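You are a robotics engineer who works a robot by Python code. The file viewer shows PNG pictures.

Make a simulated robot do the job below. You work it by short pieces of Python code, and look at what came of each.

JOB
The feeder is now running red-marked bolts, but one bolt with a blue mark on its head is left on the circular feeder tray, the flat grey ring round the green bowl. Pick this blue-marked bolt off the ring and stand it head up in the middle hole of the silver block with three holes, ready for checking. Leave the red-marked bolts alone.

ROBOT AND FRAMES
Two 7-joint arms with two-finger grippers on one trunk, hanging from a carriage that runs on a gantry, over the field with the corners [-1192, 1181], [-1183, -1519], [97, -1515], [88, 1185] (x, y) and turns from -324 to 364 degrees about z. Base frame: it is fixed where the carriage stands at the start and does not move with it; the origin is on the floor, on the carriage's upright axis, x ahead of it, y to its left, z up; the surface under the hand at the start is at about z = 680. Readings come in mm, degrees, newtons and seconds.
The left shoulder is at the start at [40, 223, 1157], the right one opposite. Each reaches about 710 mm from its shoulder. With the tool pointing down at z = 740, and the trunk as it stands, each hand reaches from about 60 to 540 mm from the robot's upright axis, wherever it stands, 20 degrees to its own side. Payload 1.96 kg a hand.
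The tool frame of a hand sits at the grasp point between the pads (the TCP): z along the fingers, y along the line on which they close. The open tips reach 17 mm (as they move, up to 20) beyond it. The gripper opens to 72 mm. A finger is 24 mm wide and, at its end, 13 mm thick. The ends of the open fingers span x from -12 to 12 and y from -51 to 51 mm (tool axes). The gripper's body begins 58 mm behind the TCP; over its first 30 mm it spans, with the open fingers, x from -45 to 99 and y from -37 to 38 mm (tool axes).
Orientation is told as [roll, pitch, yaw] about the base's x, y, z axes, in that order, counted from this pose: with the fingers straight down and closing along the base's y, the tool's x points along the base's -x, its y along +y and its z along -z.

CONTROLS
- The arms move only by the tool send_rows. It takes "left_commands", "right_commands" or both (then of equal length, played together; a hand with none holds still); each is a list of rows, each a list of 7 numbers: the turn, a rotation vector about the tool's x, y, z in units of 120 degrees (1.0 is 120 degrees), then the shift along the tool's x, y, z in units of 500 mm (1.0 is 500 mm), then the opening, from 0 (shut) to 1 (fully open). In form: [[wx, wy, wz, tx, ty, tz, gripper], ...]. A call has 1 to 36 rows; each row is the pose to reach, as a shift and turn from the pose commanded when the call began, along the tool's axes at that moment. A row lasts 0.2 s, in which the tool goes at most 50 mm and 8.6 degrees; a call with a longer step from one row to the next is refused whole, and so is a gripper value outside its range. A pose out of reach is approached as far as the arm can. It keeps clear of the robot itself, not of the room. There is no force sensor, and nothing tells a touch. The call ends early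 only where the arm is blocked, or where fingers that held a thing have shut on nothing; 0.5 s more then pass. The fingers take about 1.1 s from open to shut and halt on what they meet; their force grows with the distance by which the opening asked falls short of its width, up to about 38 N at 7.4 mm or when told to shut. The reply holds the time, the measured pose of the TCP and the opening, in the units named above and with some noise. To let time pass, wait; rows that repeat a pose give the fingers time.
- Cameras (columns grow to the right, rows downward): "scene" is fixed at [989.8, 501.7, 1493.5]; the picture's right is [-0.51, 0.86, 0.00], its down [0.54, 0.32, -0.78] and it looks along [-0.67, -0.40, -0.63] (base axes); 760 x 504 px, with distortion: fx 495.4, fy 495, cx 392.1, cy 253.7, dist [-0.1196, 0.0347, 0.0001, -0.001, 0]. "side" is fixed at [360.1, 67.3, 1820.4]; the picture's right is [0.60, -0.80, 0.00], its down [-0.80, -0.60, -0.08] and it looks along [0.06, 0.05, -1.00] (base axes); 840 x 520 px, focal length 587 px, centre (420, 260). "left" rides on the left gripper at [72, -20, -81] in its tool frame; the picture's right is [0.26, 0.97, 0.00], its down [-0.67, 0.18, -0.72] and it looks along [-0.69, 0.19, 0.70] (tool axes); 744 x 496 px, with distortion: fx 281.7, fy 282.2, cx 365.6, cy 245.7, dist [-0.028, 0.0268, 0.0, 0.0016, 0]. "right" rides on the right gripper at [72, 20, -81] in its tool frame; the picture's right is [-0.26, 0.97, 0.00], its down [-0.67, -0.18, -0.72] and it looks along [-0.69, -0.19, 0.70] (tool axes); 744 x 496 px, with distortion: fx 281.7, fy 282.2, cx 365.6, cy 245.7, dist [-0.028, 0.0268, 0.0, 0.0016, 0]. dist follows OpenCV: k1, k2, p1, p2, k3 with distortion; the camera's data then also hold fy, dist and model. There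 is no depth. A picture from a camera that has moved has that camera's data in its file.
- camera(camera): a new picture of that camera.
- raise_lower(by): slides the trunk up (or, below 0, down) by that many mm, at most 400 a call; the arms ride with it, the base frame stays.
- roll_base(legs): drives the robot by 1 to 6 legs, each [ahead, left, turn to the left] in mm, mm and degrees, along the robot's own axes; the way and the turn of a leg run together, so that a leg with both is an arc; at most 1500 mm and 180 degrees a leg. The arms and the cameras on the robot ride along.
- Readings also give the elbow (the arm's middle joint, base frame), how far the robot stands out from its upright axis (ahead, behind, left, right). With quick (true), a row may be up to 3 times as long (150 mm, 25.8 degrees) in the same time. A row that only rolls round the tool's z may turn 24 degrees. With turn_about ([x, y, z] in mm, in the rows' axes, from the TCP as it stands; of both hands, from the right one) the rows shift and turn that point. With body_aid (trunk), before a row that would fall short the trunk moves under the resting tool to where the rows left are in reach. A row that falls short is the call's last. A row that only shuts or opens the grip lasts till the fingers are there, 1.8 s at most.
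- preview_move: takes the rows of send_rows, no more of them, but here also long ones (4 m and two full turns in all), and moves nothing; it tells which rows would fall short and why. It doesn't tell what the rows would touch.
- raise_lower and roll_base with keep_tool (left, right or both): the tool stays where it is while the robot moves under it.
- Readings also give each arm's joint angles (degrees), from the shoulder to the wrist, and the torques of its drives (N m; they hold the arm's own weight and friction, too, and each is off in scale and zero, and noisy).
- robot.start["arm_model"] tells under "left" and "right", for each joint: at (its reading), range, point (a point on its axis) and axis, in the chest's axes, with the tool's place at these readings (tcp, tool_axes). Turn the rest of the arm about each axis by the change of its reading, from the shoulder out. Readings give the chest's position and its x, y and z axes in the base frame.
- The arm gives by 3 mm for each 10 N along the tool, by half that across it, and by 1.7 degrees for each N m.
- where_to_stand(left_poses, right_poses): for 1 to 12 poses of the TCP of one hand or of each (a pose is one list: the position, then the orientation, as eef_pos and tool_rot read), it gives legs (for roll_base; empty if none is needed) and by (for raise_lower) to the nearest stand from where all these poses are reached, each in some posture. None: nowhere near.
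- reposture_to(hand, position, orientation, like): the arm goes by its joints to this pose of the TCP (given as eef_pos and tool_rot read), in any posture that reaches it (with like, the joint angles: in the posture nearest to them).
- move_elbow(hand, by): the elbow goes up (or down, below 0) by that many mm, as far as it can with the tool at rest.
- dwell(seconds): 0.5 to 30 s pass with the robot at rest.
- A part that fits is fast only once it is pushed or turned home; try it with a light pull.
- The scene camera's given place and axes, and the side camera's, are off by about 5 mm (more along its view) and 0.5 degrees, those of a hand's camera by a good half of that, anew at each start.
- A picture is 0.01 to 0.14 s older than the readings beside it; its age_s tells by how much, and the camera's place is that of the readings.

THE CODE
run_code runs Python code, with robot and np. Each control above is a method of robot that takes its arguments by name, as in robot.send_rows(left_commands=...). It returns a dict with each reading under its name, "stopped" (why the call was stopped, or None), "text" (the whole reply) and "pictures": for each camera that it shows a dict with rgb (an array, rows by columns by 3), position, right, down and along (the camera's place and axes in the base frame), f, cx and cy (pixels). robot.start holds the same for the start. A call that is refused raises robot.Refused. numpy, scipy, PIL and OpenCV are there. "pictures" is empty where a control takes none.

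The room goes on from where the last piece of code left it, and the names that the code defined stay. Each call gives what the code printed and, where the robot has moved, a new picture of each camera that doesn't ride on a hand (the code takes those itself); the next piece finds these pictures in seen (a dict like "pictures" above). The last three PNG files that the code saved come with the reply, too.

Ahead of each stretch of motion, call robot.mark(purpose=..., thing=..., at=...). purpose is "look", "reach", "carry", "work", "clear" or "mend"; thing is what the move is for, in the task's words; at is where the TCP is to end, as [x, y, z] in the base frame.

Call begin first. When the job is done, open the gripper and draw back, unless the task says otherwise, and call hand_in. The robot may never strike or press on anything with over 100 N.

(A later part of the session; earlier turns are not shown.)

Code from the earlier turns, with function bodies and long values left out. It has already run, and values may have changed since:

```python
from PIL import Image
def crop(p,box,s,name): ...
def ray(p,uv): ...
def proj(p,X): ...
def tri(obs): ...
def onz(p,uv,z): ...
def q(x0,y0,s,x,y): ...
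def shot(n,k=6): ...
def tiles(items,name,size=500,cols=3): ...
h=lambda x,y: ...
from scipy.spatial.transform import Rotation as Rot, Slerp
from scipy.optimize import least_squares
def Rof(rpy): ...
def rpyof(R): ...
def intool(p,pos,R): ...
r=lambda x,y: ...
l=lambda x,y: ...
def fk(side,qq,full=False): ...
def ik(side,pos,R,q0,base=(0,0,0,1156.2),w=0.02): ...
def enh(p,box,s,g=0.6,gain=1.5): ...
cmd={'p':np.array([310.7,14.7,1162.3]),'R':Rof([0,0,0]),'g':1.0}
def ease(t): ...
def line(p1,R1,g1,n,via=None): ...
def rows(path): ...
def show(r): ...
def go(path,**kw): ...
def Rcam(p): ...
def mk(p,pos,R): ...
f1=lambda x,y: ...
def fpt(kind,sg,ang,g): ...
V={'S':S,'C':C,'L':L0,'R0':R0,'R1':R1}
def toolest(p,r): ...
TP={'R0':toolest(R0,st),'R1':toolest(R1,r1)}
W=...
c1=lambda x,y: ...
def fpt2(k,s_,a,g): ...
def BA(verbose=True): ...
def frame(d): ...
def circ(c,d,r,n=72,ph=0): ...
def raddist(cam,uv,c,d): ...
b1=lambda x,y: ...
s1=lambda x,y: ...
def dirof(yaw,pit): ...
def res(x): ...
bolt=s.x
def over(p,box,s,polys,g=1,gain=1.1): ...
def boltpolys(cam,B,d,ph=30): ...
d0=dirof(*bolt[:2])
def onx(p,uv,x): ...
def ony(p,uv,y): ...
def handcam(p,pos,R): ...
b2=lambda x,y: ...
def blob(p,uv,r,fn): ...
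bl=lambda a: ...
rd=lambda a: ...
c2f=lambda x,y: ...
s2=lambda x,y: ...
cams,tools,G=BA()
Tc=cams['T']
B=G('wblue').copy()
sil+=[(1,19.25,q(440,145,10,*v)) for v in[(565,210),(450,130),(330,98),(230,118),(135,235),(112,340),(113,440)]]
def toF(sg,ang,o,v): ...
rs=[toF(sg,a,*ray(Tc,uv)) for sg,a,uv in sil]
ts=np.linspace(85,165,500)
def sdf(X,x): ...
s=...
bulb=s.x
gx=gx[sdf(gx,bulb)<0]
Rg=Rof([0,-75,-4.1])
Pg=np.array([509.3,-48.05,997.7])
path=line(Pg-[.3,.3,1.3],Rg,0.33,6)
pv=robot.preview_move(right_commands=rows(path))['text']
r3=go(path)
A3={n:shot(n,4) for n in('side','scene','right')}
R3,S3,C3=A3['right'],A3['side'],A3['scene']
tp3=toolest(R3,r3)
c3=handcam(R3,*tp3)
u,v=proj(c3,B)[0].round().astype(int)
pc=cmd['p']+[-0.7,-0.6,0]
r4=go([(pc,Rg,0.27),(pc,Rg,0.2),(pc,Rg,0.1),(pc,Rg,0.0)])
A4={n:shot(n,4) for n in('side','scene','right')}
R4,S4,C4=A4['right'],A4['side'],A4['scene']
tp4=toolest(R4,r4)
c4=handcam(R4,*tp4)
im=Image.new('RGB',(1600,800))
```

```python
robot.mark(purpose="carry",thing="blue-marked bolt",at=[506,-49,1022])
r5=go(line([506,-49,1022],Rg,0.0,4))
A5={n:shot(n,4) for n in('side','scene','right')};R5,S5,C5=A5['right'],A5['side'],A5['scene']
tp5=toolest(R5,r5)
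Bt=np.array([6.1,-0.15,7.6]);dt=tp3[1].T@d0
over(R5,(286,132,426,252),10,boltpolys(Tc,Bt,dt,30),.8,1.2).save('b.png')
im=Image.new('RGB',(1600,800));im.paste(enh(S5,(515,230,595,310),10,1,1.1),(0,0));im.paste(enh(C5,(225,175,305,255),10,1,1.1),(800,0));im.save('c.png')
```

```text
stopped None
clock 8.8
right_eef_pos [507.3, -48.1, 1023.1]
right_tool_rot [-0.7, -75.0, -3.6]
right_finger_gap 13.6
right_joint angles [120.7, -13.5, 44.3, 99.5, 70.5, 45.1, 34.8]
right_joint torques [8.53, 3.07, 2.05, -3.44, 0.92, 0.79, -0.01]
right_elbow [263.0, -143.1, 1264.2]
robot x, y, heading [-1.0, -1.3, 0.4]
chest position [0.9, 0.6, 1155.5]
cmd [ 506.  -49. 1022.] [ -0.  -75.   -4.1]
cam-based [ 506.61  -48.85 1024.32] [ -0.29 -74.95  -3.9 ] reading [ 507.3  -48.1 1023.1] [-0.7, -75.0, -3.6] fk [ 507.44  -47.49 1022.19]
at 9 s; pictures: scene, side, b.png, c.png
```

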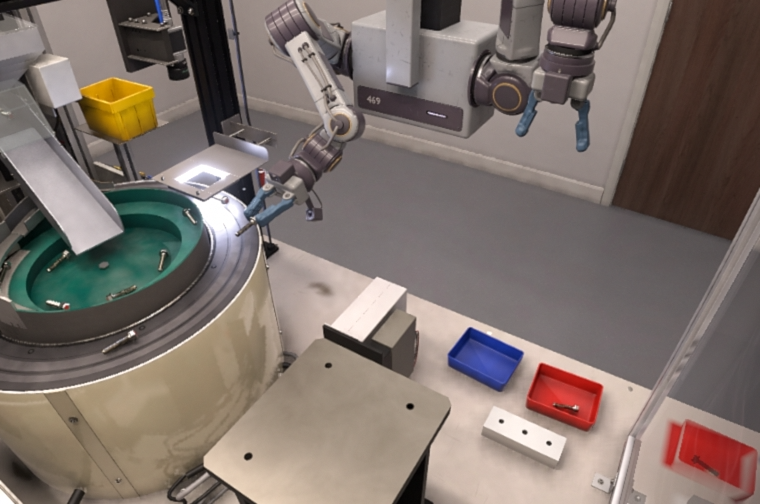

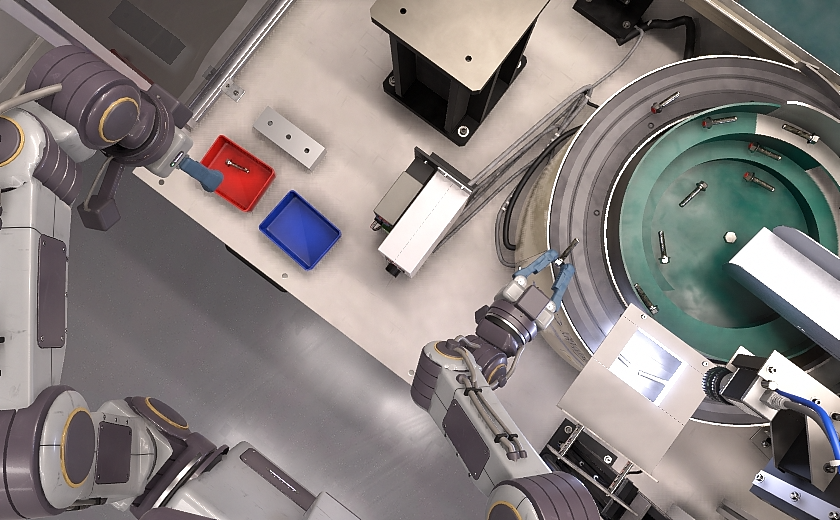

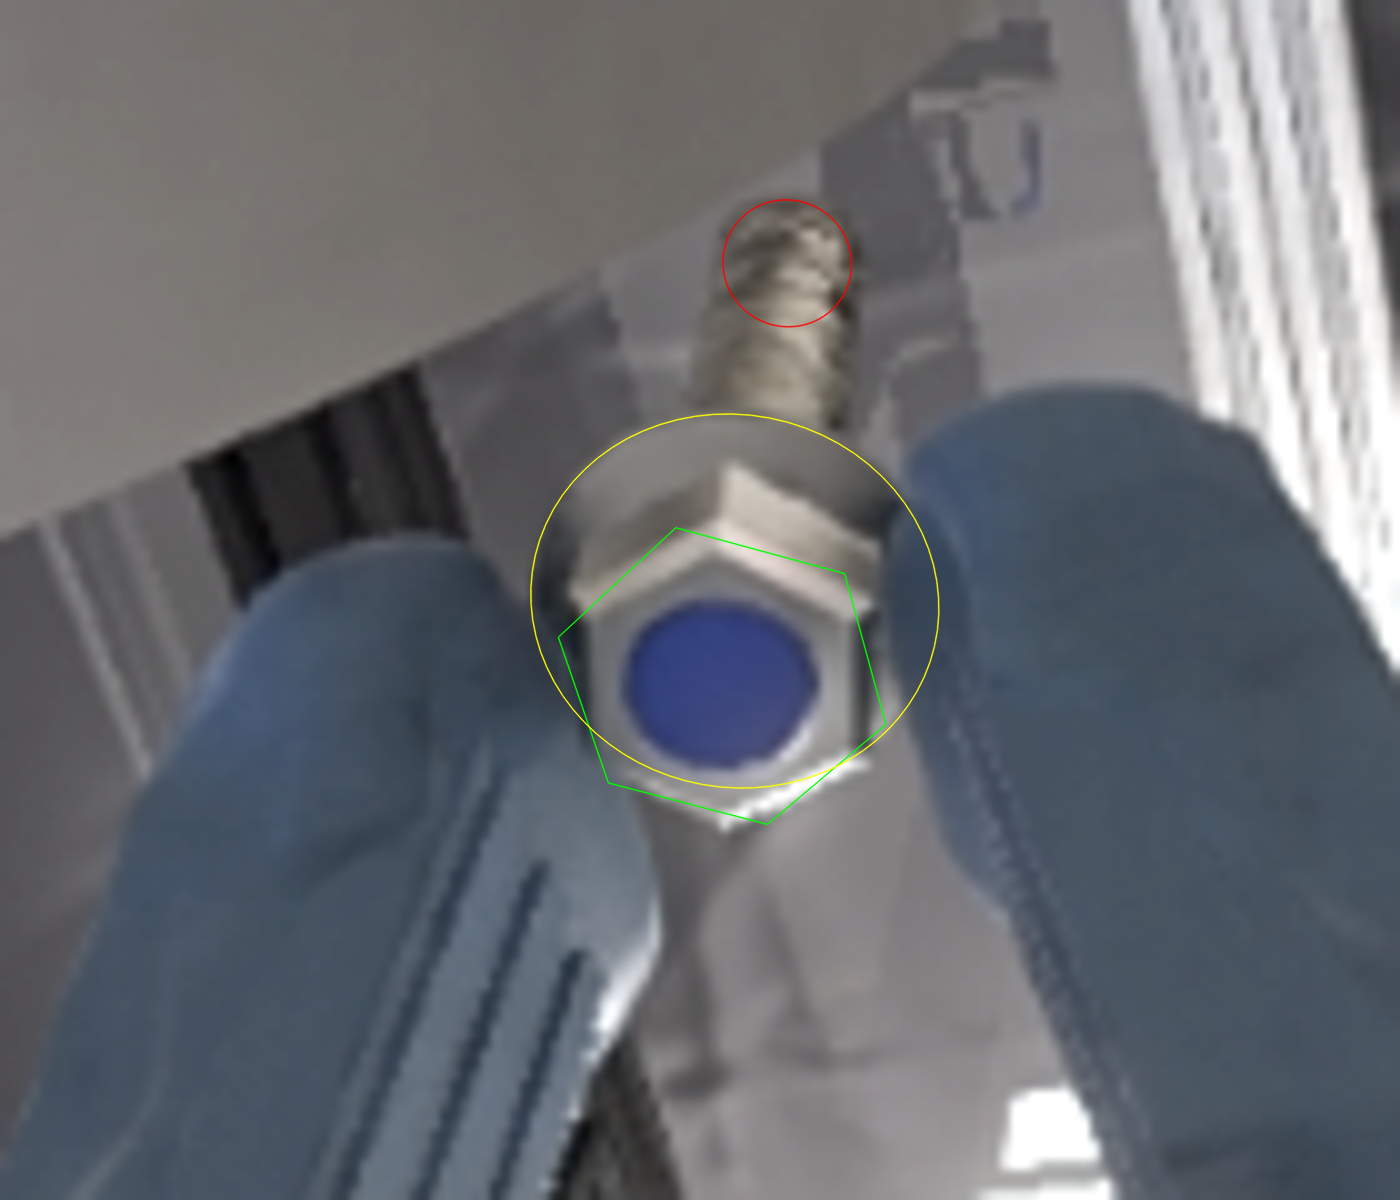

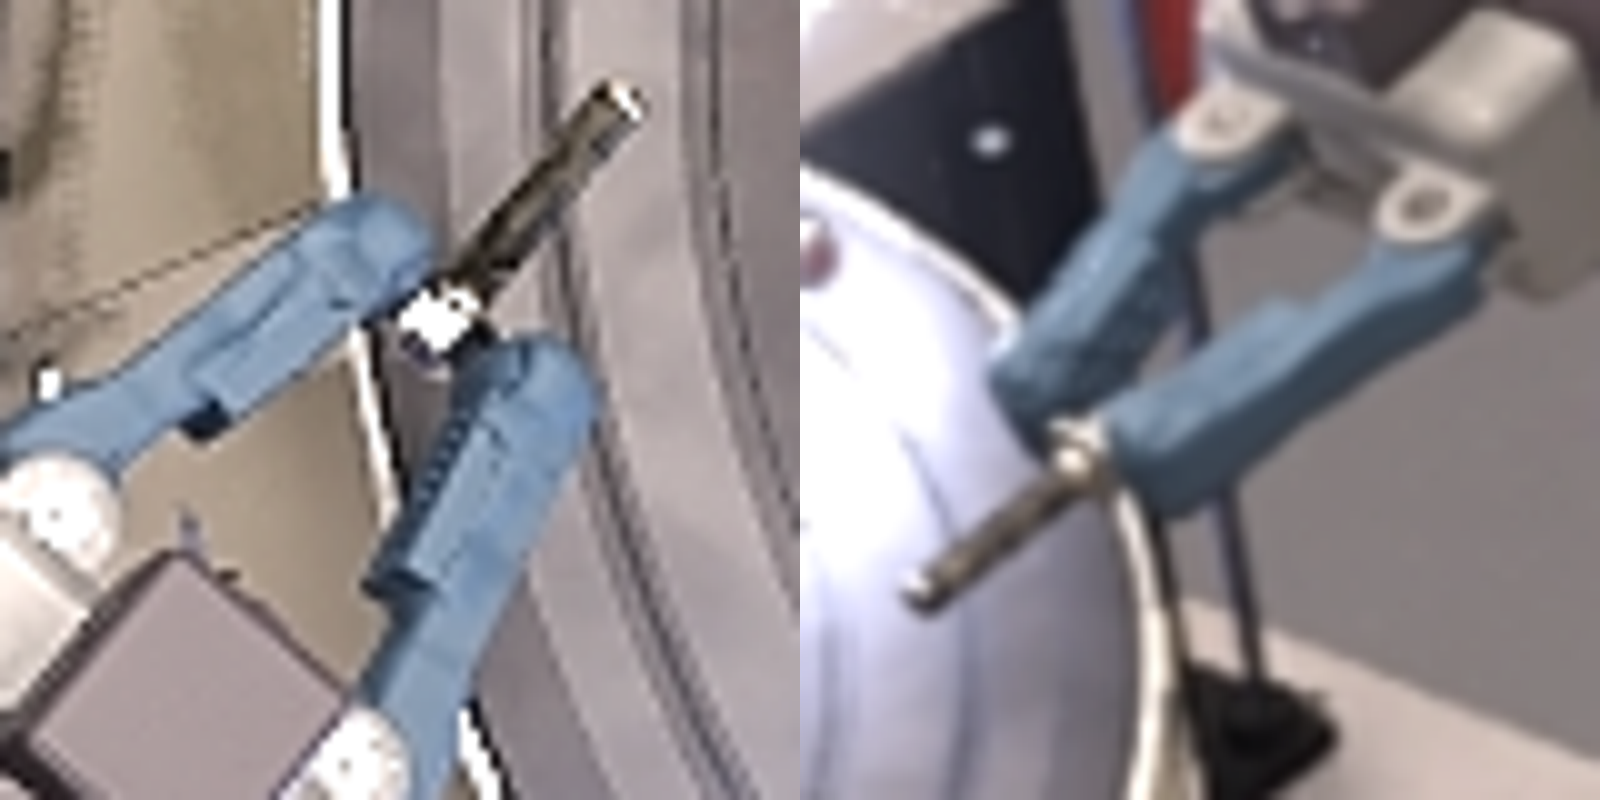

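```python
path=line([407,-66,1005],Rof([0,9.6,-8]),0.0,18,via=[478,-54,1065])
for p_,R_,g_ in path[::2]:
    tip=p_+R_@(Bt+48*dt);print(tip,round(np.linalg.norm(tip[:2]-G('wbowl_c')[:2])))
pv=robot.preview_move(right_commands=rows(path))['text'];print(pv)
print(robot.preview_move(right_commands=rows(path+[(np.array([407,-66,z]),Rof([0,9.6,-8]),0) for z in(900,800,735)]))['text'])
assert 'every row' in pv
robot.mark(purpose="carry",thing="blue-marked bolt",at=[407,-66,1005])
r6=go(path)
A6={n:shot(n,3) for n in('side','scene','right')};R6=A6['right'];tp6=toolest(R6,r6)
print(r6['stands out'],r6['left_eef_pos'])
over(R6,(0,0,744,496),2,boltpolys(Tc,Bt,dt,44),1,1).save('a.png')
```

```text
[ 558.85  -52.68 1009.64] 234
[ 553.99  -53.34 1009.67] 237
[ 542.96  -54.58 1008.15] 243
[ 524.36  -56.26 1003.18] 255
[498.42 -58.22 994.05] 273
[467.99 -60.28 981.75] 296
[438.15 -62.22 968.65] 319
[414.5  -63.77 957.65] 339
[401.48 -64.64 951.35] 350
every row is in reach
every row is in reach
stopped None
clock 12.7
right_eef_pos [407.4, -65.7, 1007.2]
right_tool_rot [-0.1, 9.5, -7.9]
right_finger_gap 13.6
right_joint angles [123.0, 1.8, 53.7, 77.4, 64.6, -49.0, -8.9]
right_joint torques [8.68, 1.78, 2.91, -4.31, 0.14, -0.34, -0.02]
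right_elbow [267.7, -203.4, 1283.8]
robot x, y, heading [-1.0, -1.3, 0.4]
chest position [0.9, 0.6, 1155.5]
cmd [ 407.  -66. 1005.] [ 0.   9.6 -8. ]
cam-based [ 407.49  -64.29 1006.1 ] [ 0.03  9.62 -8.03] reading [ 407.4  -65.7 1007.2] [-0.1, 9.5, -7.9] fk [ 408.89  -64.38 1005.69]
[484.0, 94.0, 423.0, 287.0] [329.0, 371.9, 1206.5]
at 13 s; pictures: scene, side, a.png
```

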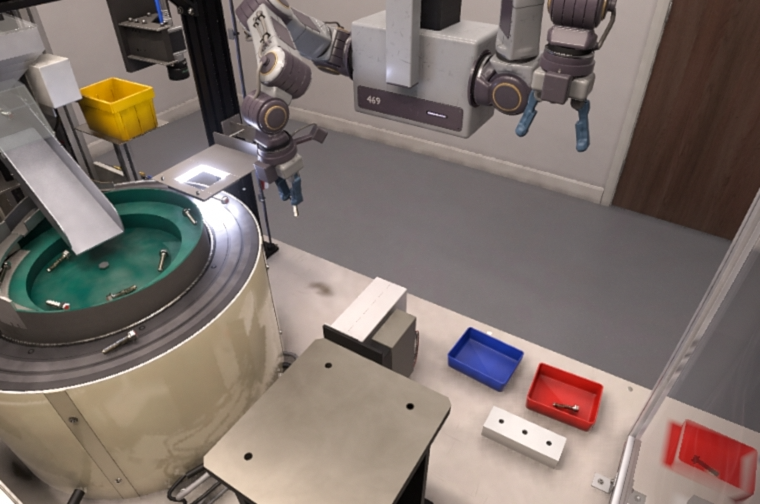

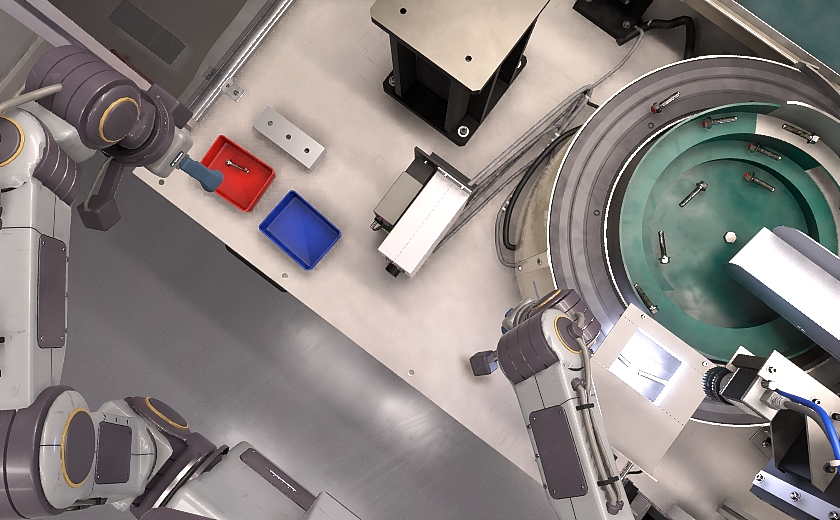

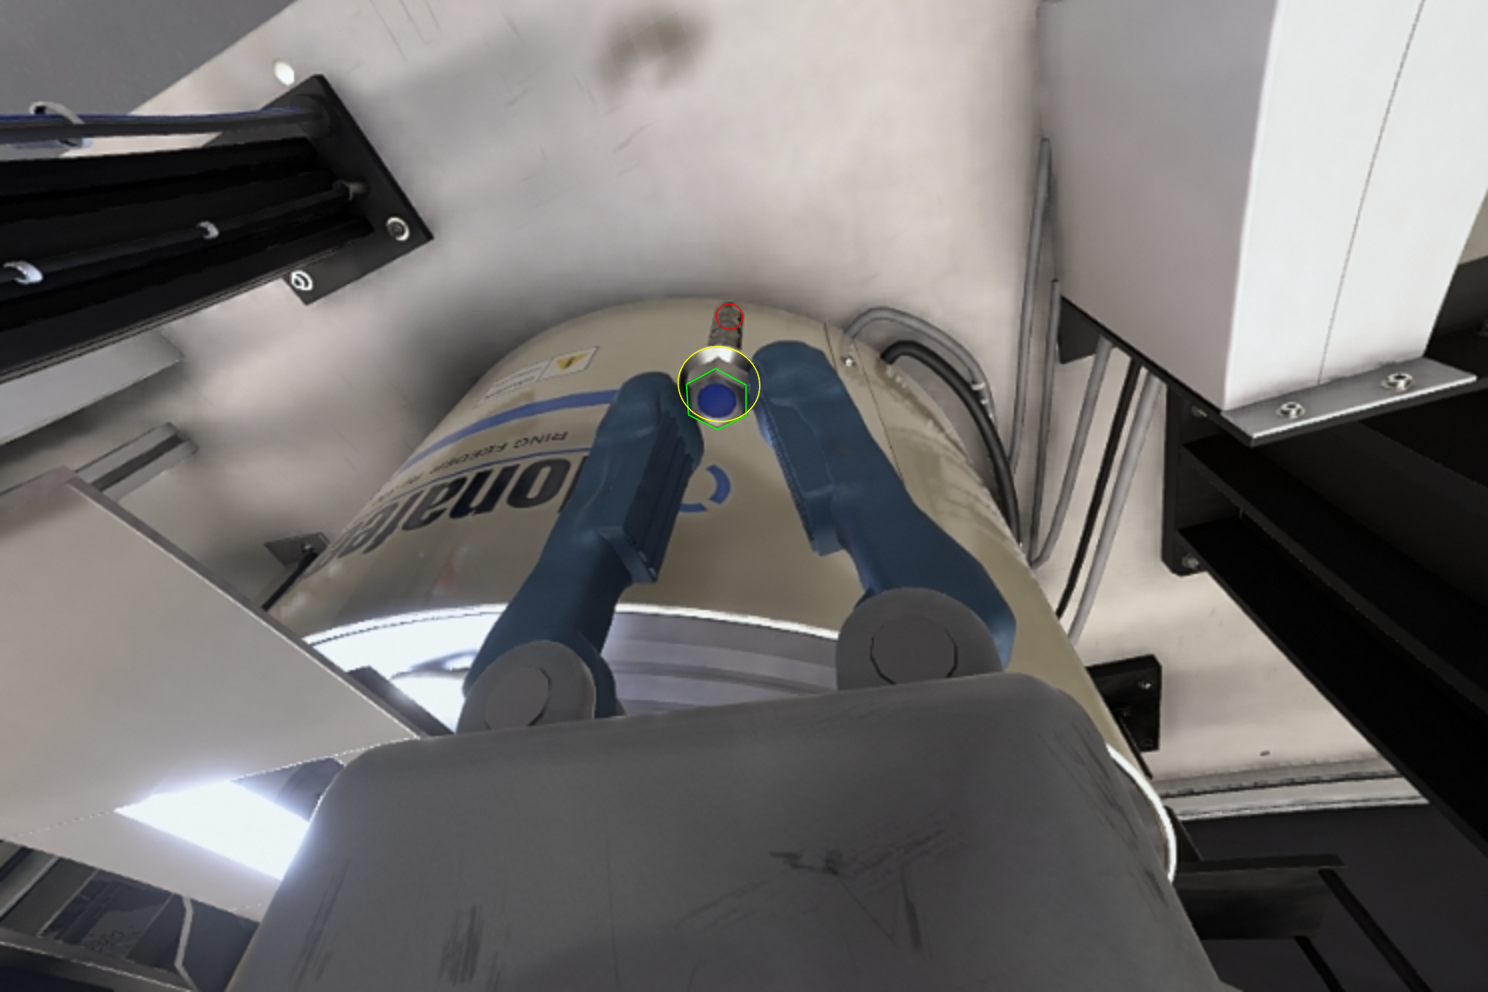

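```python
for v in[(1005,155),(1488,530),(1488,620),(1488,730),(985,200)]: print('L',ony(cams['L'],h(*v),635))
for v in[(1520,378),(1400,600),(1265,872),(1520,470)]: print('C',ony(cams['C'],h(*v),635))
for v in[(0,0),(120,0),(380,235)]: print('S',ony(cams['S'],h(*v),635))
def arc(a,l,t,n=200):
    th=np.radians(t)*(np.arange(n)+.5)/n
    return np.cumsum(np.c_[a*np.cos(th)-l*np.sin(th),a*np.sin(th)+l*np.cos(th)],0)/n,th
for leg in[(151,289,30),(155,262,35),(150,240,38)]:
    xy,th=arc(*leg)
    def tr(p): return xy+np.c_[p[0]*np.cos(th)-p[1]*np.sin(th),p[0]*np.sin(th)+p[1]*np.cos(th)]
    x,e,pp=ik('right',[468,470,735],Rof([0,9.6,leg[2]-8]),np.array([90,0,30,60,30,-45,-5.]),(*xy[-1],leg[2],1156))
    print(leg,xy[-1],'left hand axis to post',np.linalg.norm(tr((329,372))-[370,635],axis=1).min(),'tip end',tr((400,-65))[-1],'feeder',np.linalg.norm(tr((407,-65))-[708,-233],axis=1).min(),x.round(),e)
```

```text
L [337.48 635.   697.7 ]
L [ 333.81  635.   1155.7 ]
L [ 352.63  635.   1179.08]
L [ 375.05  635.   1206.01]
L [374.52 635.   707.2 ]
C [ 348.03  635.   1211.09]
C [ 338.12  635.   1018.57]
C [401.38 635.   747.68]
C [ 448.4   635.   1205.47]
S [ 345.24  635.   1204.64]
S [ 387.5  635.  1141.7]
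S [375.45 635.   724.49]
(151, 289, 30) [ 70.25 314.61] left hand axis to post 99.6048814833554 tip end [449.35 457.82] feeder 344.9494366686428 [ 82. -13.  25.  46.  32. -41.  -0.] 0.008094447510909217
(155, 262, 35) [ 67.97 291.9 ] left hand axis to post 117.661251930927 tip end [433.18 467.52] feeder 344.8972364014506 [ 83. -11.  24.  46.  31. -42.  -2.] 0.008173855235728906
(150, 240, 38) [ 62.53 270.73] left hand axis to post 131.7348430197366 tip end [418.08 465.19] feeder 344.8837445006269 [ 81. -11.  21.  40.  29. -46.  -2.] 0.014625322757887466
at 13 s; pictures: none, as the robot has not moved
```

```python
for bx,by,t in[(75,280,40),(75,260,42),(72,290,44),(70,300,48),(60,320,45)]:
    al=Rot.from_euler('z',-t/2,degrees=True).apply([bx,by,0])[:2]/np.sinc(t/360);leg=(*al,t)
    xy,th=arc(*leg)
    def tr(p): return xy+np.c_[p[0]*np.cos(th)-p[1]*np.sin(th),p[0]*np.sin(th)+p[1]*np.cos(th)]
    x,e,pp=ik('right',[463,468,735],Rof([0,9.6,leg[2]-8]),np.array([90,0,30,60,30,-45,-5.]),(*xy[-1],leg[2],1156))
    print(np.array(leg),xy[-1],xy[:,0].max().round(),'post',np.linalg.norm(tr((329,372))-[335,625],axis=1).min().round(),'tip end',tr((400,-65))[-1],x.round(),round(e,1),pp[3].round())
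```

```text
[169.67 242.35  40.  ] [ 75. 280.] 77.0 post 93.0 tip end [423.56 486.71] [ 86.  -6.  27.  56.  31. -36.  -3.] 0.0 [ 420.  329. 1113.]
[166.91 220.76  42.  ] [ 75. 260.] 76.0 post 103.0 tip end [416.15 478.72] [ 84.  -7.  25.  51.  31. -39.  -4.] 0.0 [ 413.  323. 1106.]
[179.78 247.96  44.  ] [ 72. 290.] 76.0 post 98.0 tip end [405.33 520.47] [ 89.   1.  27.  66.  30. -30.  -5.] 0.0 [ 439.  343. 1128.]
[191.52 252.92  48.  ] [ 70. 300.] 77.0 post 103.0 tip end [386.49 553.1 ] [ 92.   8.  25.  74.  28. -26.  -7.] 0.0 [ 454.  359. 1140.]
[182.55 279.82  45.  ] [ 60. 320.] 69.0 post 95.0 tip end [389.27 556.23] [ 92.   8.  25.  74.  28. -26.  -7.] 0.0 [ 446.  359. 1139.]
at 13 s; pictures: none, as the robot has not moved
```

```python
robot.mark(purpose="carry",thing="blue-marked bolt",at=[434,474,1006])
r7=robot.roll_base(legs=[[165,234,39]]);show(r7);print(r7['chest axes'],r7['left_eef_pos'])
A7={n:shot(n,3) for n in('side','scene','right')};R7=A7['right'];tp7=toolest(R7,r7);c7=handcam(R7,*tp7)
hp=lambda cam:[(proj(cam,circ(G('w'+k),np.array([0,0,1.]),4.5)),(255,0,255)) for k in('hole_mid','hole_l','hole_r')]
over(R7,(0,0,744,496),2,boltpolys(Tc,Bt,dt,44)+hp(c7),1,1).save('a.png')
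```

```text
stopped None
clock 15.0
right_eef_pos [434.7, 474.4, 1005.4]
right_tool_rot [0.0, 9.6, 31.1]
right_finger_gap 13.6
right_joint angles [122.9, 1.9, 53.7, 77.5, 64.6, -48.8, -8.8]
right_joint torques [8.67, 2.2, 3.31, -3.82, -0.01, -0.22, 0.0]
right_elbow [417.7, 273.6, 1283.1]
robot x, y, heading [73.9, 268.4, 39.0]
chest position [76.5, 268.2, 1156.5]
[[0.776, 0.6307, -0.0002], [-0.6307, 0.776, -0.0004], [-0.0001, 0.0005, 1.0]] [97.3, 763.1, 1205.5]
cam-based [ 433.62  472.96 1005.35] [ 0.08  9.65 31.13] reading [ 434.7  474.4 1005.4] [0.0, 9.6, 31.1] fk [ 434.54  474.6  1005.79]
at 15 s; pictures: scene, side, a.png
```

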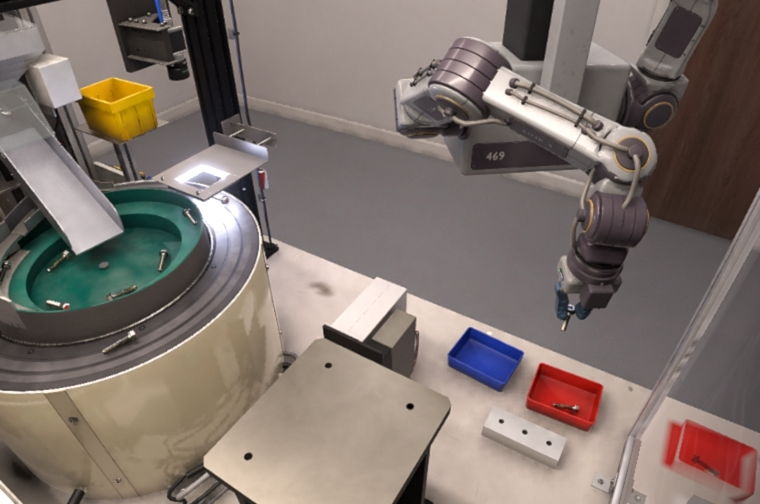

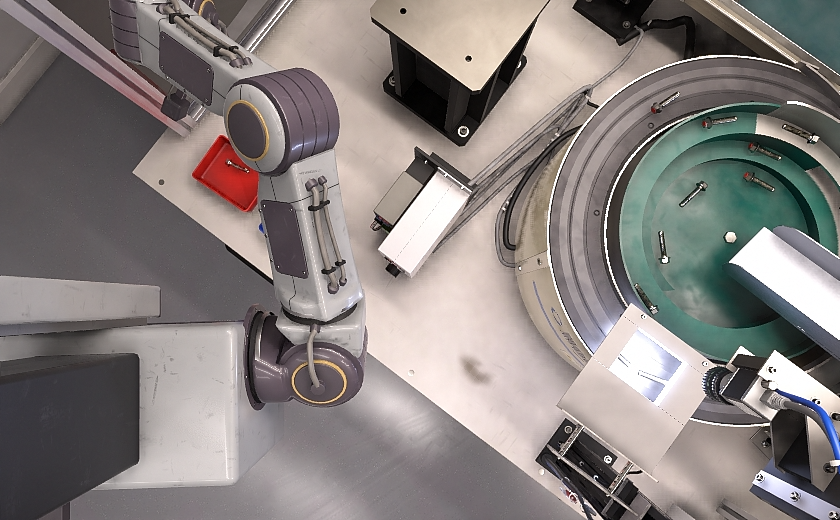

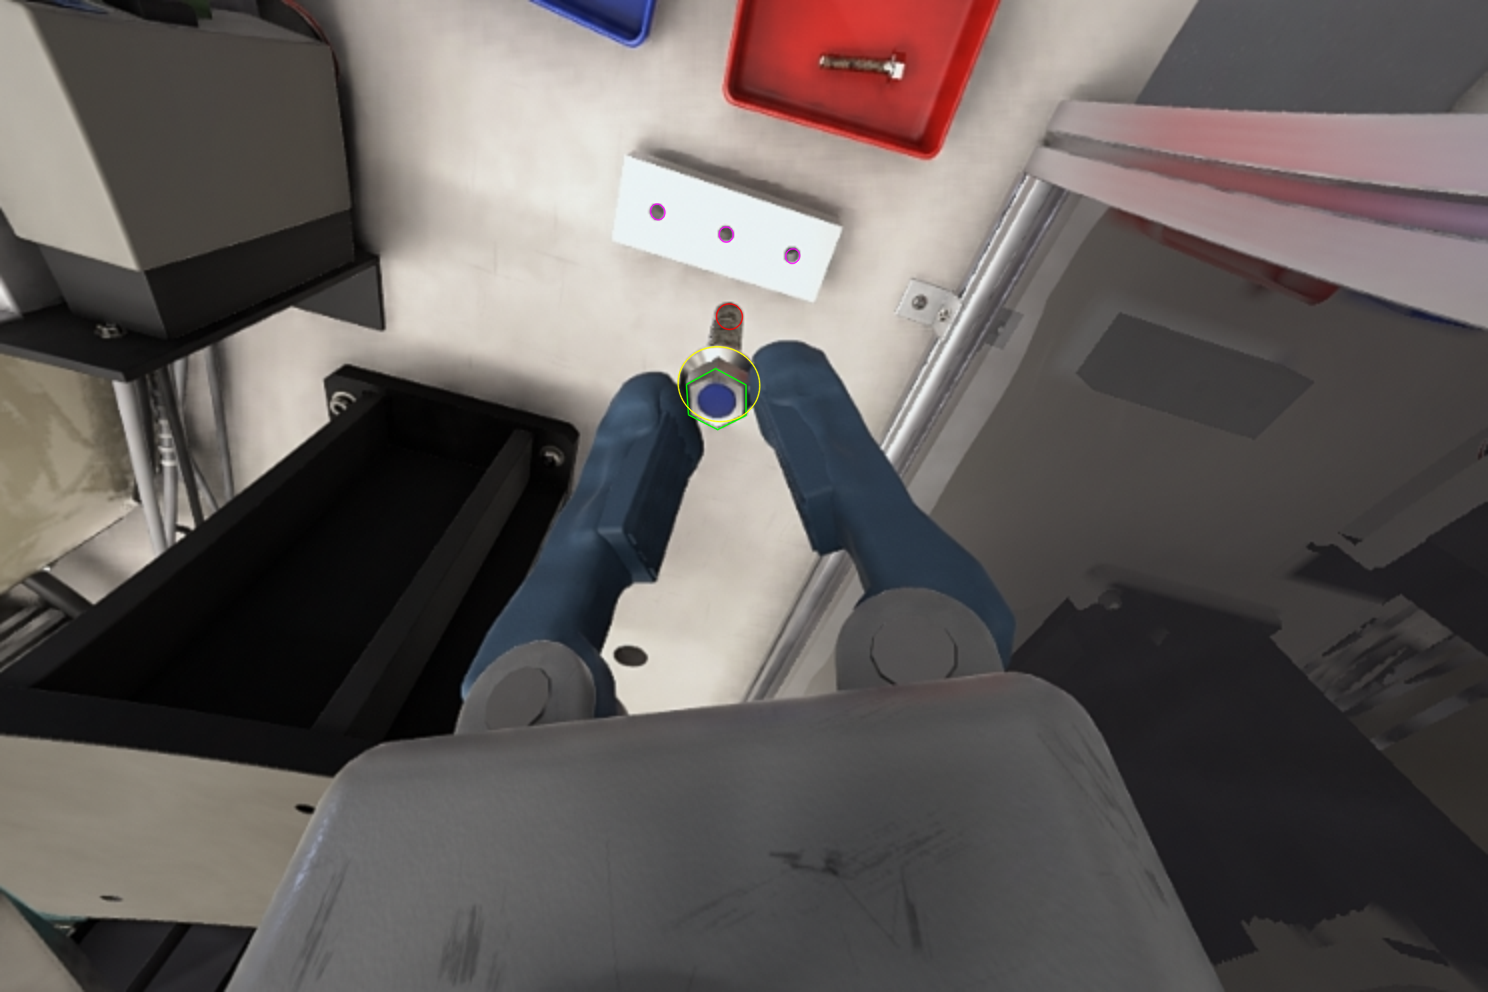

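```python
cmd['p']=np.array([433.6,473.3,1005.]);cmd['R']=Rof([0,9.6,31.1])
H=G('whole_mid').copy();Lb=48.2
def upright(R,dt):
    w=R@dt;ax=np.cross(w,[0,0,-1.]);return Rot.from_rotvec(ax).as_matrix()@R
dt=dt+np.array([0,0.004,0]);dt/=np.linalg.norm(dt)
Rp=upright(Rof([0,9.6,25]),dt);tipt=Bt+Lb*dt;print(rpyof(Rp),tipt)
tcp_at=lambda hh:H+[0,0,hh]-Rp@tipt
path=line(tcp_at(35),Rp,0.0,11)
pv=robot.preview_move(right_commands=rows(path+[(tcp_at(0),Rp,0),(tcp_at(-30),Rp,0)]))['text'];print(pv)
assert 'every row' in pv
robot.mark(purpose="carry",thing="blue-marked bolt",at=tcp_at(-22).round(1).tolist())
r8=go(path)
A8={n:shot(n,4) for n in('side','scene','right')};R8=A8['right'];tp8=toolest(R8,r8);c8=handcam(R8,*tp8)
over(R8,(240,100,480,230),7,boltpolys(Tc,Bt,dt,44)+hp(c8),1,1).save('a.png')
enh(R8,(335,125,395,185),16,1,1).save('b.png')
```

```text
[-0.69  9.57 24.88] [-1.91  0.42 55.13]
every row is in reach
stopped None
clock 17.9
right_eef_pos [468.6, 472.3, 800.6]
right_tool_rot [-0.5, 9.6, 25.0]
right_finger_gap 13.6
right_joint angles [92.6, -2.8, 40.8, 58.0, 48.3, -35.6, -6.8]
right_joint torques [10.16, 0.85, 2.76, -2.92, 0.12, -0.22, 0.02]
right_elbow [431.5, 308.8, 1151.1]
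robot x, y, heading [74.0, 268.9, 39.0]
chest position [77.3, 269.0, 1157.4]
cmd [467.44 469.48 800.64] [-0.69  9.57 24.88]
cam-based [468.13 470.94 800.95] [-0.45  9.54 25.  ] reading [468.6 472.3 800.6] [-0.5, 9.6, 25.0] fk [468.22 472.17 801.39]
at 18 s; pictures: scene, side, a.png, b.png
```

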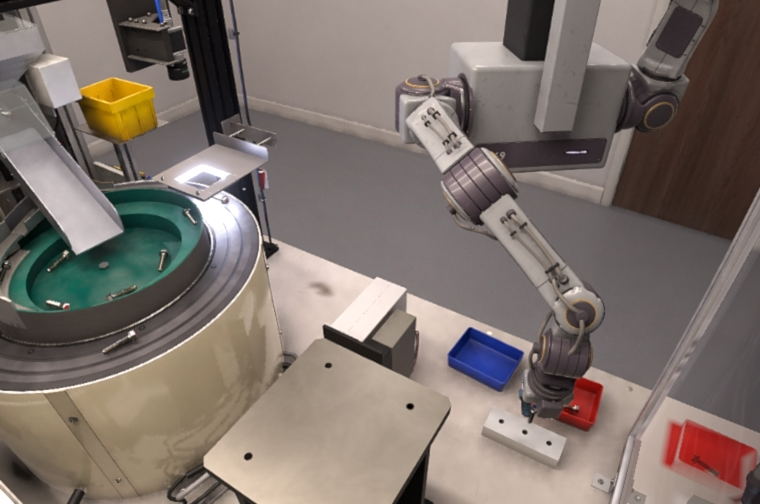

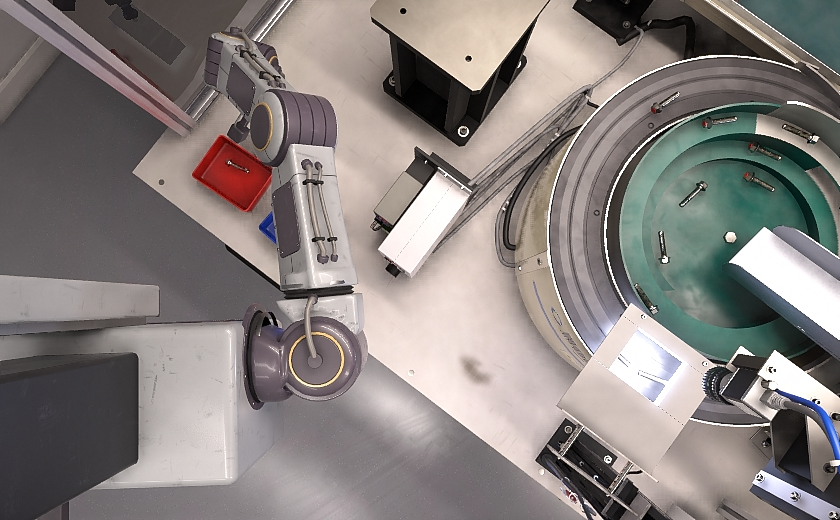

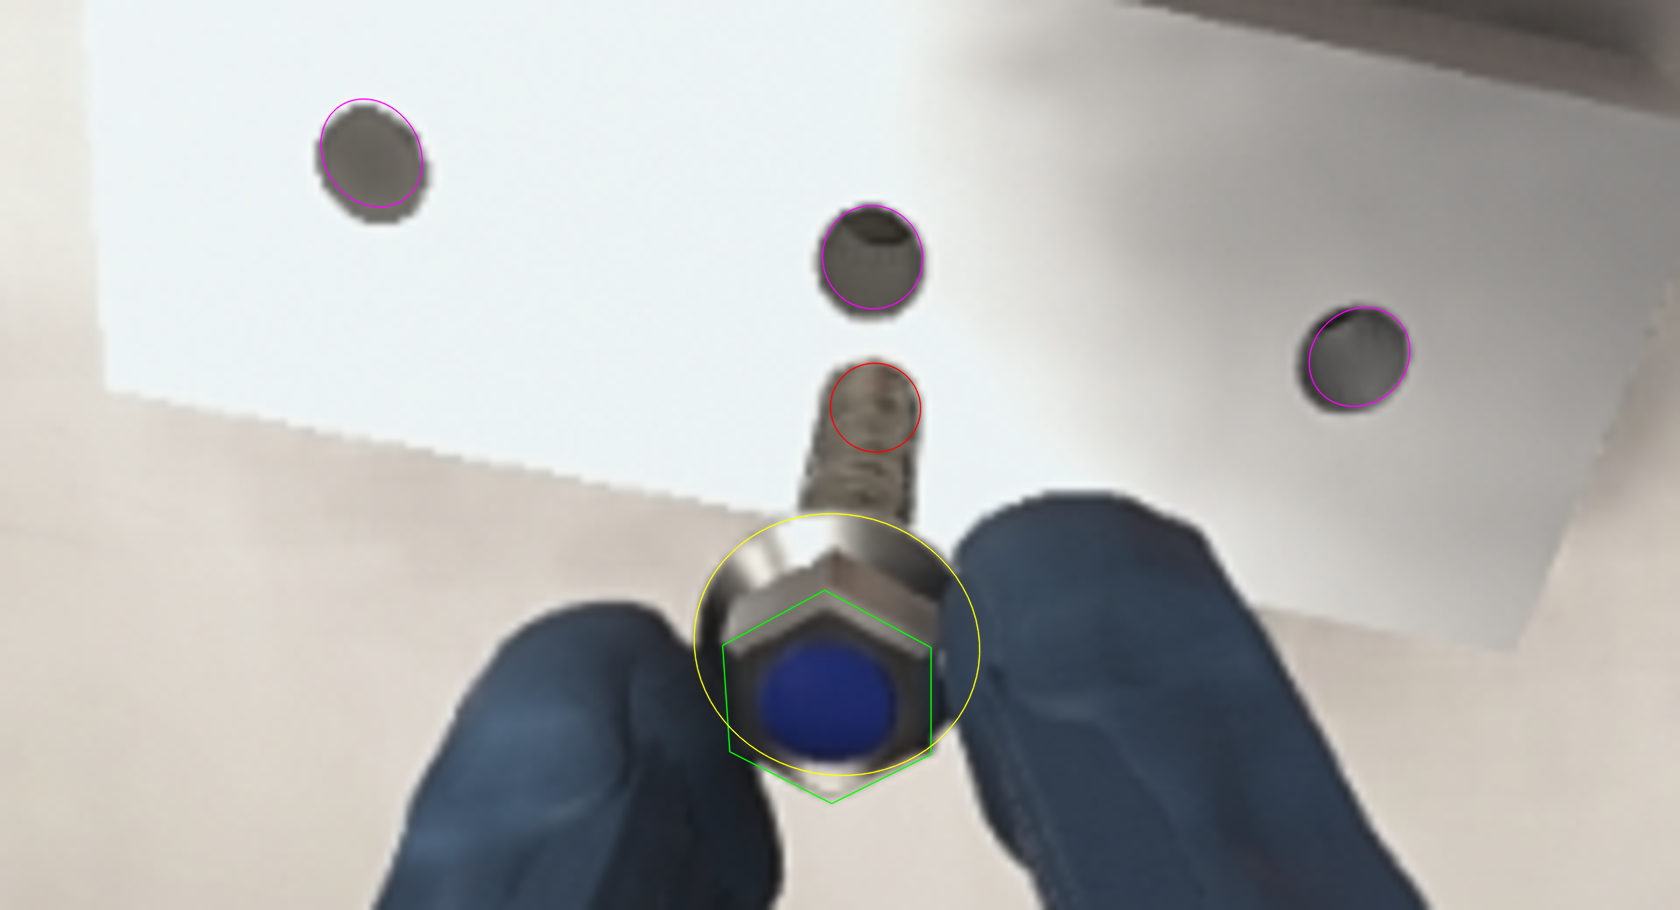

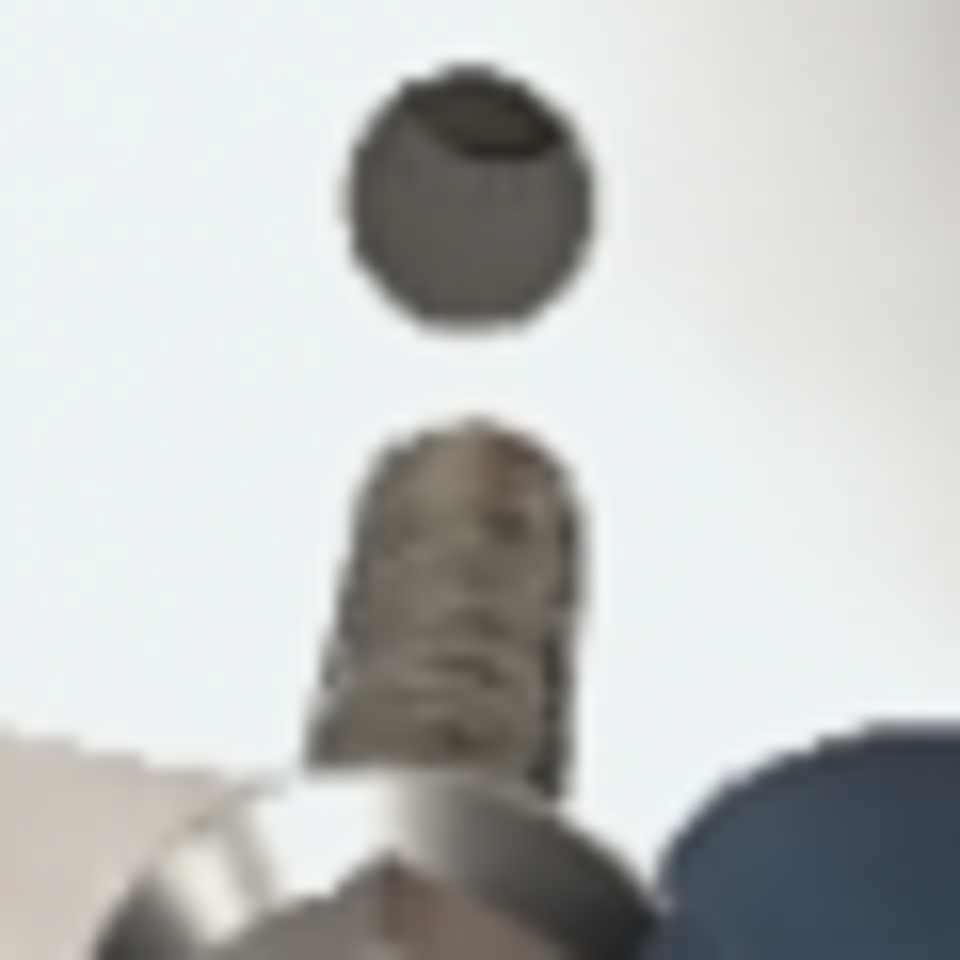

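```python
from scipy.ndimage import map_coordinates
def edge(p,c,angs,r0,r1):
    g=p['rgb'].astype(float).mean(2);out=[]
    for a in np.radians(angs):
        u=np.array([np.cos(a),np.sin(a)]);rr=np.arange(r0,r1,.05);xy=np.array(c)+np.outer(rr,u)
        v=map_coordinates(g,[xy[:,1],xy[:,0]],order=1);th=(v.min()+v[-1])/2
        i=np.where(v<th)[0][-1];out.append(xy[i])
    return np.array(out)
def fitc(X):
    s=np.linalg.lstsq(np.c_[2*X,np.ones(len(X))],(X**2).sum(1),rcond=None)[0];return s[:2],np.sqrt(s[2]+s[:2]@s[:2])
def holefit(p,cam,k,angs=np.arange(0,360,10)):
    w=G('w'+k);c=proj(cam,w)[0];rp=4.8*cam['f']/((w-cam['position'])@cam['along'])
    for it in range(2):
        e=edge(p,c,angs,rp*.6,rp*1.15+3);cc,rr=fitc(np.array([onz(cam,x,w[2])[:2] for x in e]));c=proj(cam,[*cc,w[2]])[0]
    return tuple(c),cc,rr
V['R7']=R7;V['R8']=R8;TP['R7']=tp7;TP['R8']=tp8
for k in('hole_mid','hole_l','hole_r'):
    for n_,p_,c_ in(('R7',R7,c7),('R8',R8,c8)):
        uv,cc,rr=holefit(p_,c_,k);print(k,n_,np.array(uv),cc,round(rr,2));W[k].append((n_,uv,.15))
for n_,v in(('R7',None),('R8',None)): pass
cams,tools,G=BA(False);Tc=cams['T'];print(G('M'),[G('w'+k) for k in('hole_mid','hole_l','hole_r','blue')],G('R7'),G('R8'))
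H=G('whole_mid').copy()
# bolt in the tool frame: hand camera silhouette + fixed cameras
e_tip=edge(R8,q(335,125,16,472,530),np.arange(200,341,10),4,11)
e_side=np.array([edge(R8,(q(335,125,16,472-(y-530)*.14,y)),[a],4,12)[0] for y in range(560,730,20) for a in(0,180)])
mk_uv=blob(R5,q(286,132,10,722,685),13,bl)[0];print(mk_uv,q(286,132,10,722,685),blob(R8,q(286,132,10,722,685),13,bl)[0])
def linedist(uv,b,d):
    o,v=ray(Tc,uv);n=np.cross(v,d);return abs((b-o)@n)/np.linalg.norm(n)
def res(x):
    b=x[:3];d=np.array([x[3],x[4],1.]);d/=np.linalg.norm(d)
    return np.r_[(proj(Tc,b)[0]-q(286,132,10,722,685))/.2,(b[2]-7.6)/.5,[(linedist(u,b,d)-x[5])/.15 for u in e_side],[(raddist(Tc,u,b+d*(Lb-.8),d)-x[6])/.15 for u in e_tip],(x[5]-x[6])/.15]
s=least_squares(res,[6,0,7.6,-.17,0,3.8,3.6]);print(s.x,np.abs(s.fun).max())
Bt=s.x[:3];dt=np.array([s.x[3],s.x[4],1]);dt/=np.linalg.norm(dt);tipt=Bt+Lb*dt;bolt[7]=s.x[6]
p,R=tools['R8'];print('tipt',tipt,'tip-hole',p+R@tipt-H,'axis deg',np.degrees(R@dt)[:2])
im=Image.new('RGB',(1600,800))
for i,(pic,k,tp) in enumerate([(A5['scene'],'C',tp5),(A6['scene'],'C',tp6),(A7['scene'],'C',tools['R7']),(A8['scene'],'C',tools['R8']),(A5['side'],'S',tp5),(A4['side'],'S',tp4)]):
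    b=tp[0]+tp[1]@Bt;d=tp[1]@dt;u,v=proj(cams[k],b+30*d)[0].round().astype(int)
    im.paste(over(pic,(u-20,v-20,u+20,v+20),10,boltpolys(cams[k],b,d)+hp(cams[k])),(400*(i%4),400*(i//4)))
im.save('a.png')
```

```text
hole_mid R7 [362.41 116.39] [460.54 465.81] 4.7
hole_mid R8 [363.86 137.23] [461.5  466.11] 4.94
hole_l R7 [395.44 127.01] [460.37 510.58] 4.88
hole_l R8 [432.81 151.07] [461.29 510.86] 4.97
hole_r R7 [328.03 105.49] [460.74 420.57] 4.63
hole_r R8 [292.74 123.26] [461.66 421.1 ] 4.92
[-1.48  0.22 -0.58 -0.01 -0.39 -0.12] [array([461.57, 466.09, 710.12]), array([461.39, 511.02, 710.74]), array([461.66, 420.92, 709.97]), array([515.9 , -48.61, 989.56])] [ 0.17  0.09 -0.    0.03 -0.04 -0.  ] [-0.19 -0.03  0.07 -0.    0.02 -0.02]
[356.95 199.67] (357.75, 200.05) [357.67 199.53]
[ 6.62  0.05  7.59 -0.17  0.    3.8   3.84] 0.8954150725127441
tipt [-1.64  0.14 55.08] tip-hole [-0.11  2.02 36.14] axis deg [ 0.41 -0.2 ]
at 18 s; pictures: a.png
```

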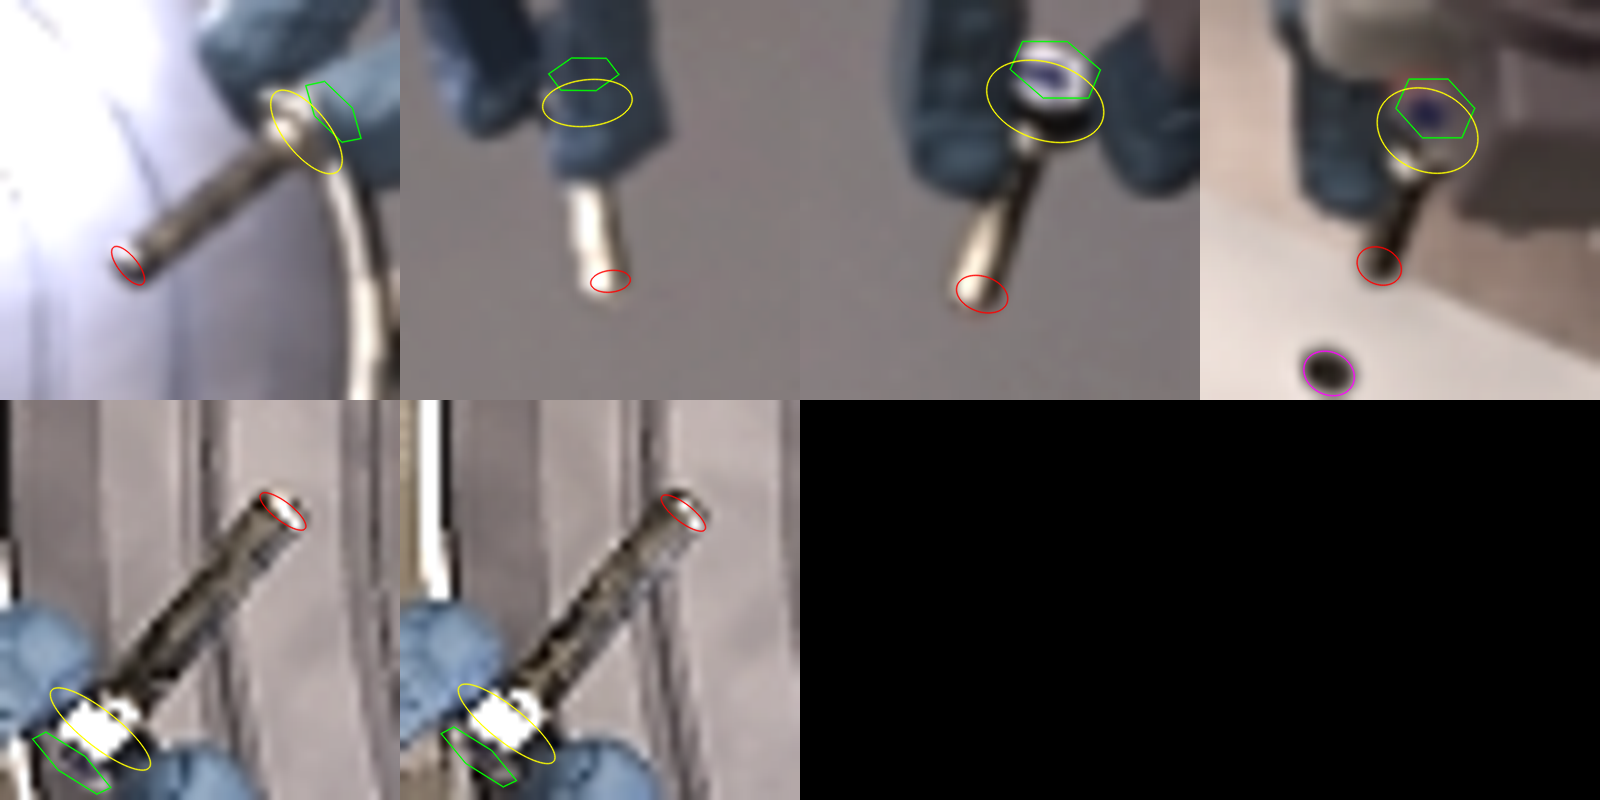

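```python
robot.mark(purpose="carry",thing="blue-marked bolt",at=(cmd['p']+[0.1,-2,-57]).round(1).tolist())
r9=go(line(cmd['p']+[0.1,-2.0,-32],Rp,0.0,5))
A9={n:shot(n,4) for n in('scene','right')};R9=A9['right'];tp9=toolest(R9,r9);c9=handcam(R9,*tp9)
def locate(pic,tp):
    cam=handcam(pic,*tp);ob={k:holefit(pic,cam,k)[0] for k in('hole_l','hole_r')}
    f=lambda x:np.r_[np.ravel([(proj(handcam(pic,tp[0]+x[:3],Rot.from_rotvec(x[3:],degrees=True).as_matrix()@tp[1]),G('w'+k))[0]-uv)/.15 for k,uv in ob.items()]),x[:3]/.7,x[3:]/.12]
    s=least_squares(f,np.zeros(6));p=tp[0]+s.x[:3];R=Rot.from_rotvec(s.x[3:],degrees=True).as_matrix()@tp[1]
    print('adj',s.x,s.fun[:4],'tip-hole',p+R@tipt-H,'axis',np.degrees(R@dt)[:2]);return p,R
t9=locate(R9,tp9);c9=handcam(R9,*t9)
over(R9,(240,100,480,230),7,boltpolys(Tc,Bt,dt,44)+hp(c9),1,1).save('a.png')
im=Image.new('RGB',(1600,800));im.paste(enh(R9,(340,132,390,182),16,1,1),(0,0));im.paste(enh(A9['scene'],(505,408,545,448),20,1,1),(800,0));im.save('b.png')
```

```text
stopped None
clock 19.5
right_eef_pos [467.8, 469.6, 769.8]
right_tool_rot [-0.5, 9.7, 25.1]
right_finger_gap 13.6
right_joint angles [87.3, -4.7, 38.0, 52.1, 45.5, -35.9, -7.4]
right_joint torques [9.45, 0.43, 2.02, -3.45, 0.0, -0.25, 0.0]
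right_elbow [425.1, 313.2, 1120.1]
robot x, y, heading [74.0, 268.9, 39.0]
chest position [77.4, 269.0, 1157.4]
cmd [467.54 467.48 768.64] [-0.69  9.57 24.88]
cam-based [468.46 469.29 770.89] [-0.5   9.61 24.96] reading [467.8 469.6 769.8] [-0.5, 9.7, 25.1] fk [469.19 470.23 770.88]
adj [ 0.72 -0.4  -0.57  0.01 -0.02 -0.08] [-0.33  0.26  0.23 -0.22] tip-hole [ 0.54 -0.55  5.08] axis [ 0.38 -0.24]
at 19 s; pictures: scene, side, a.png, b.png
```

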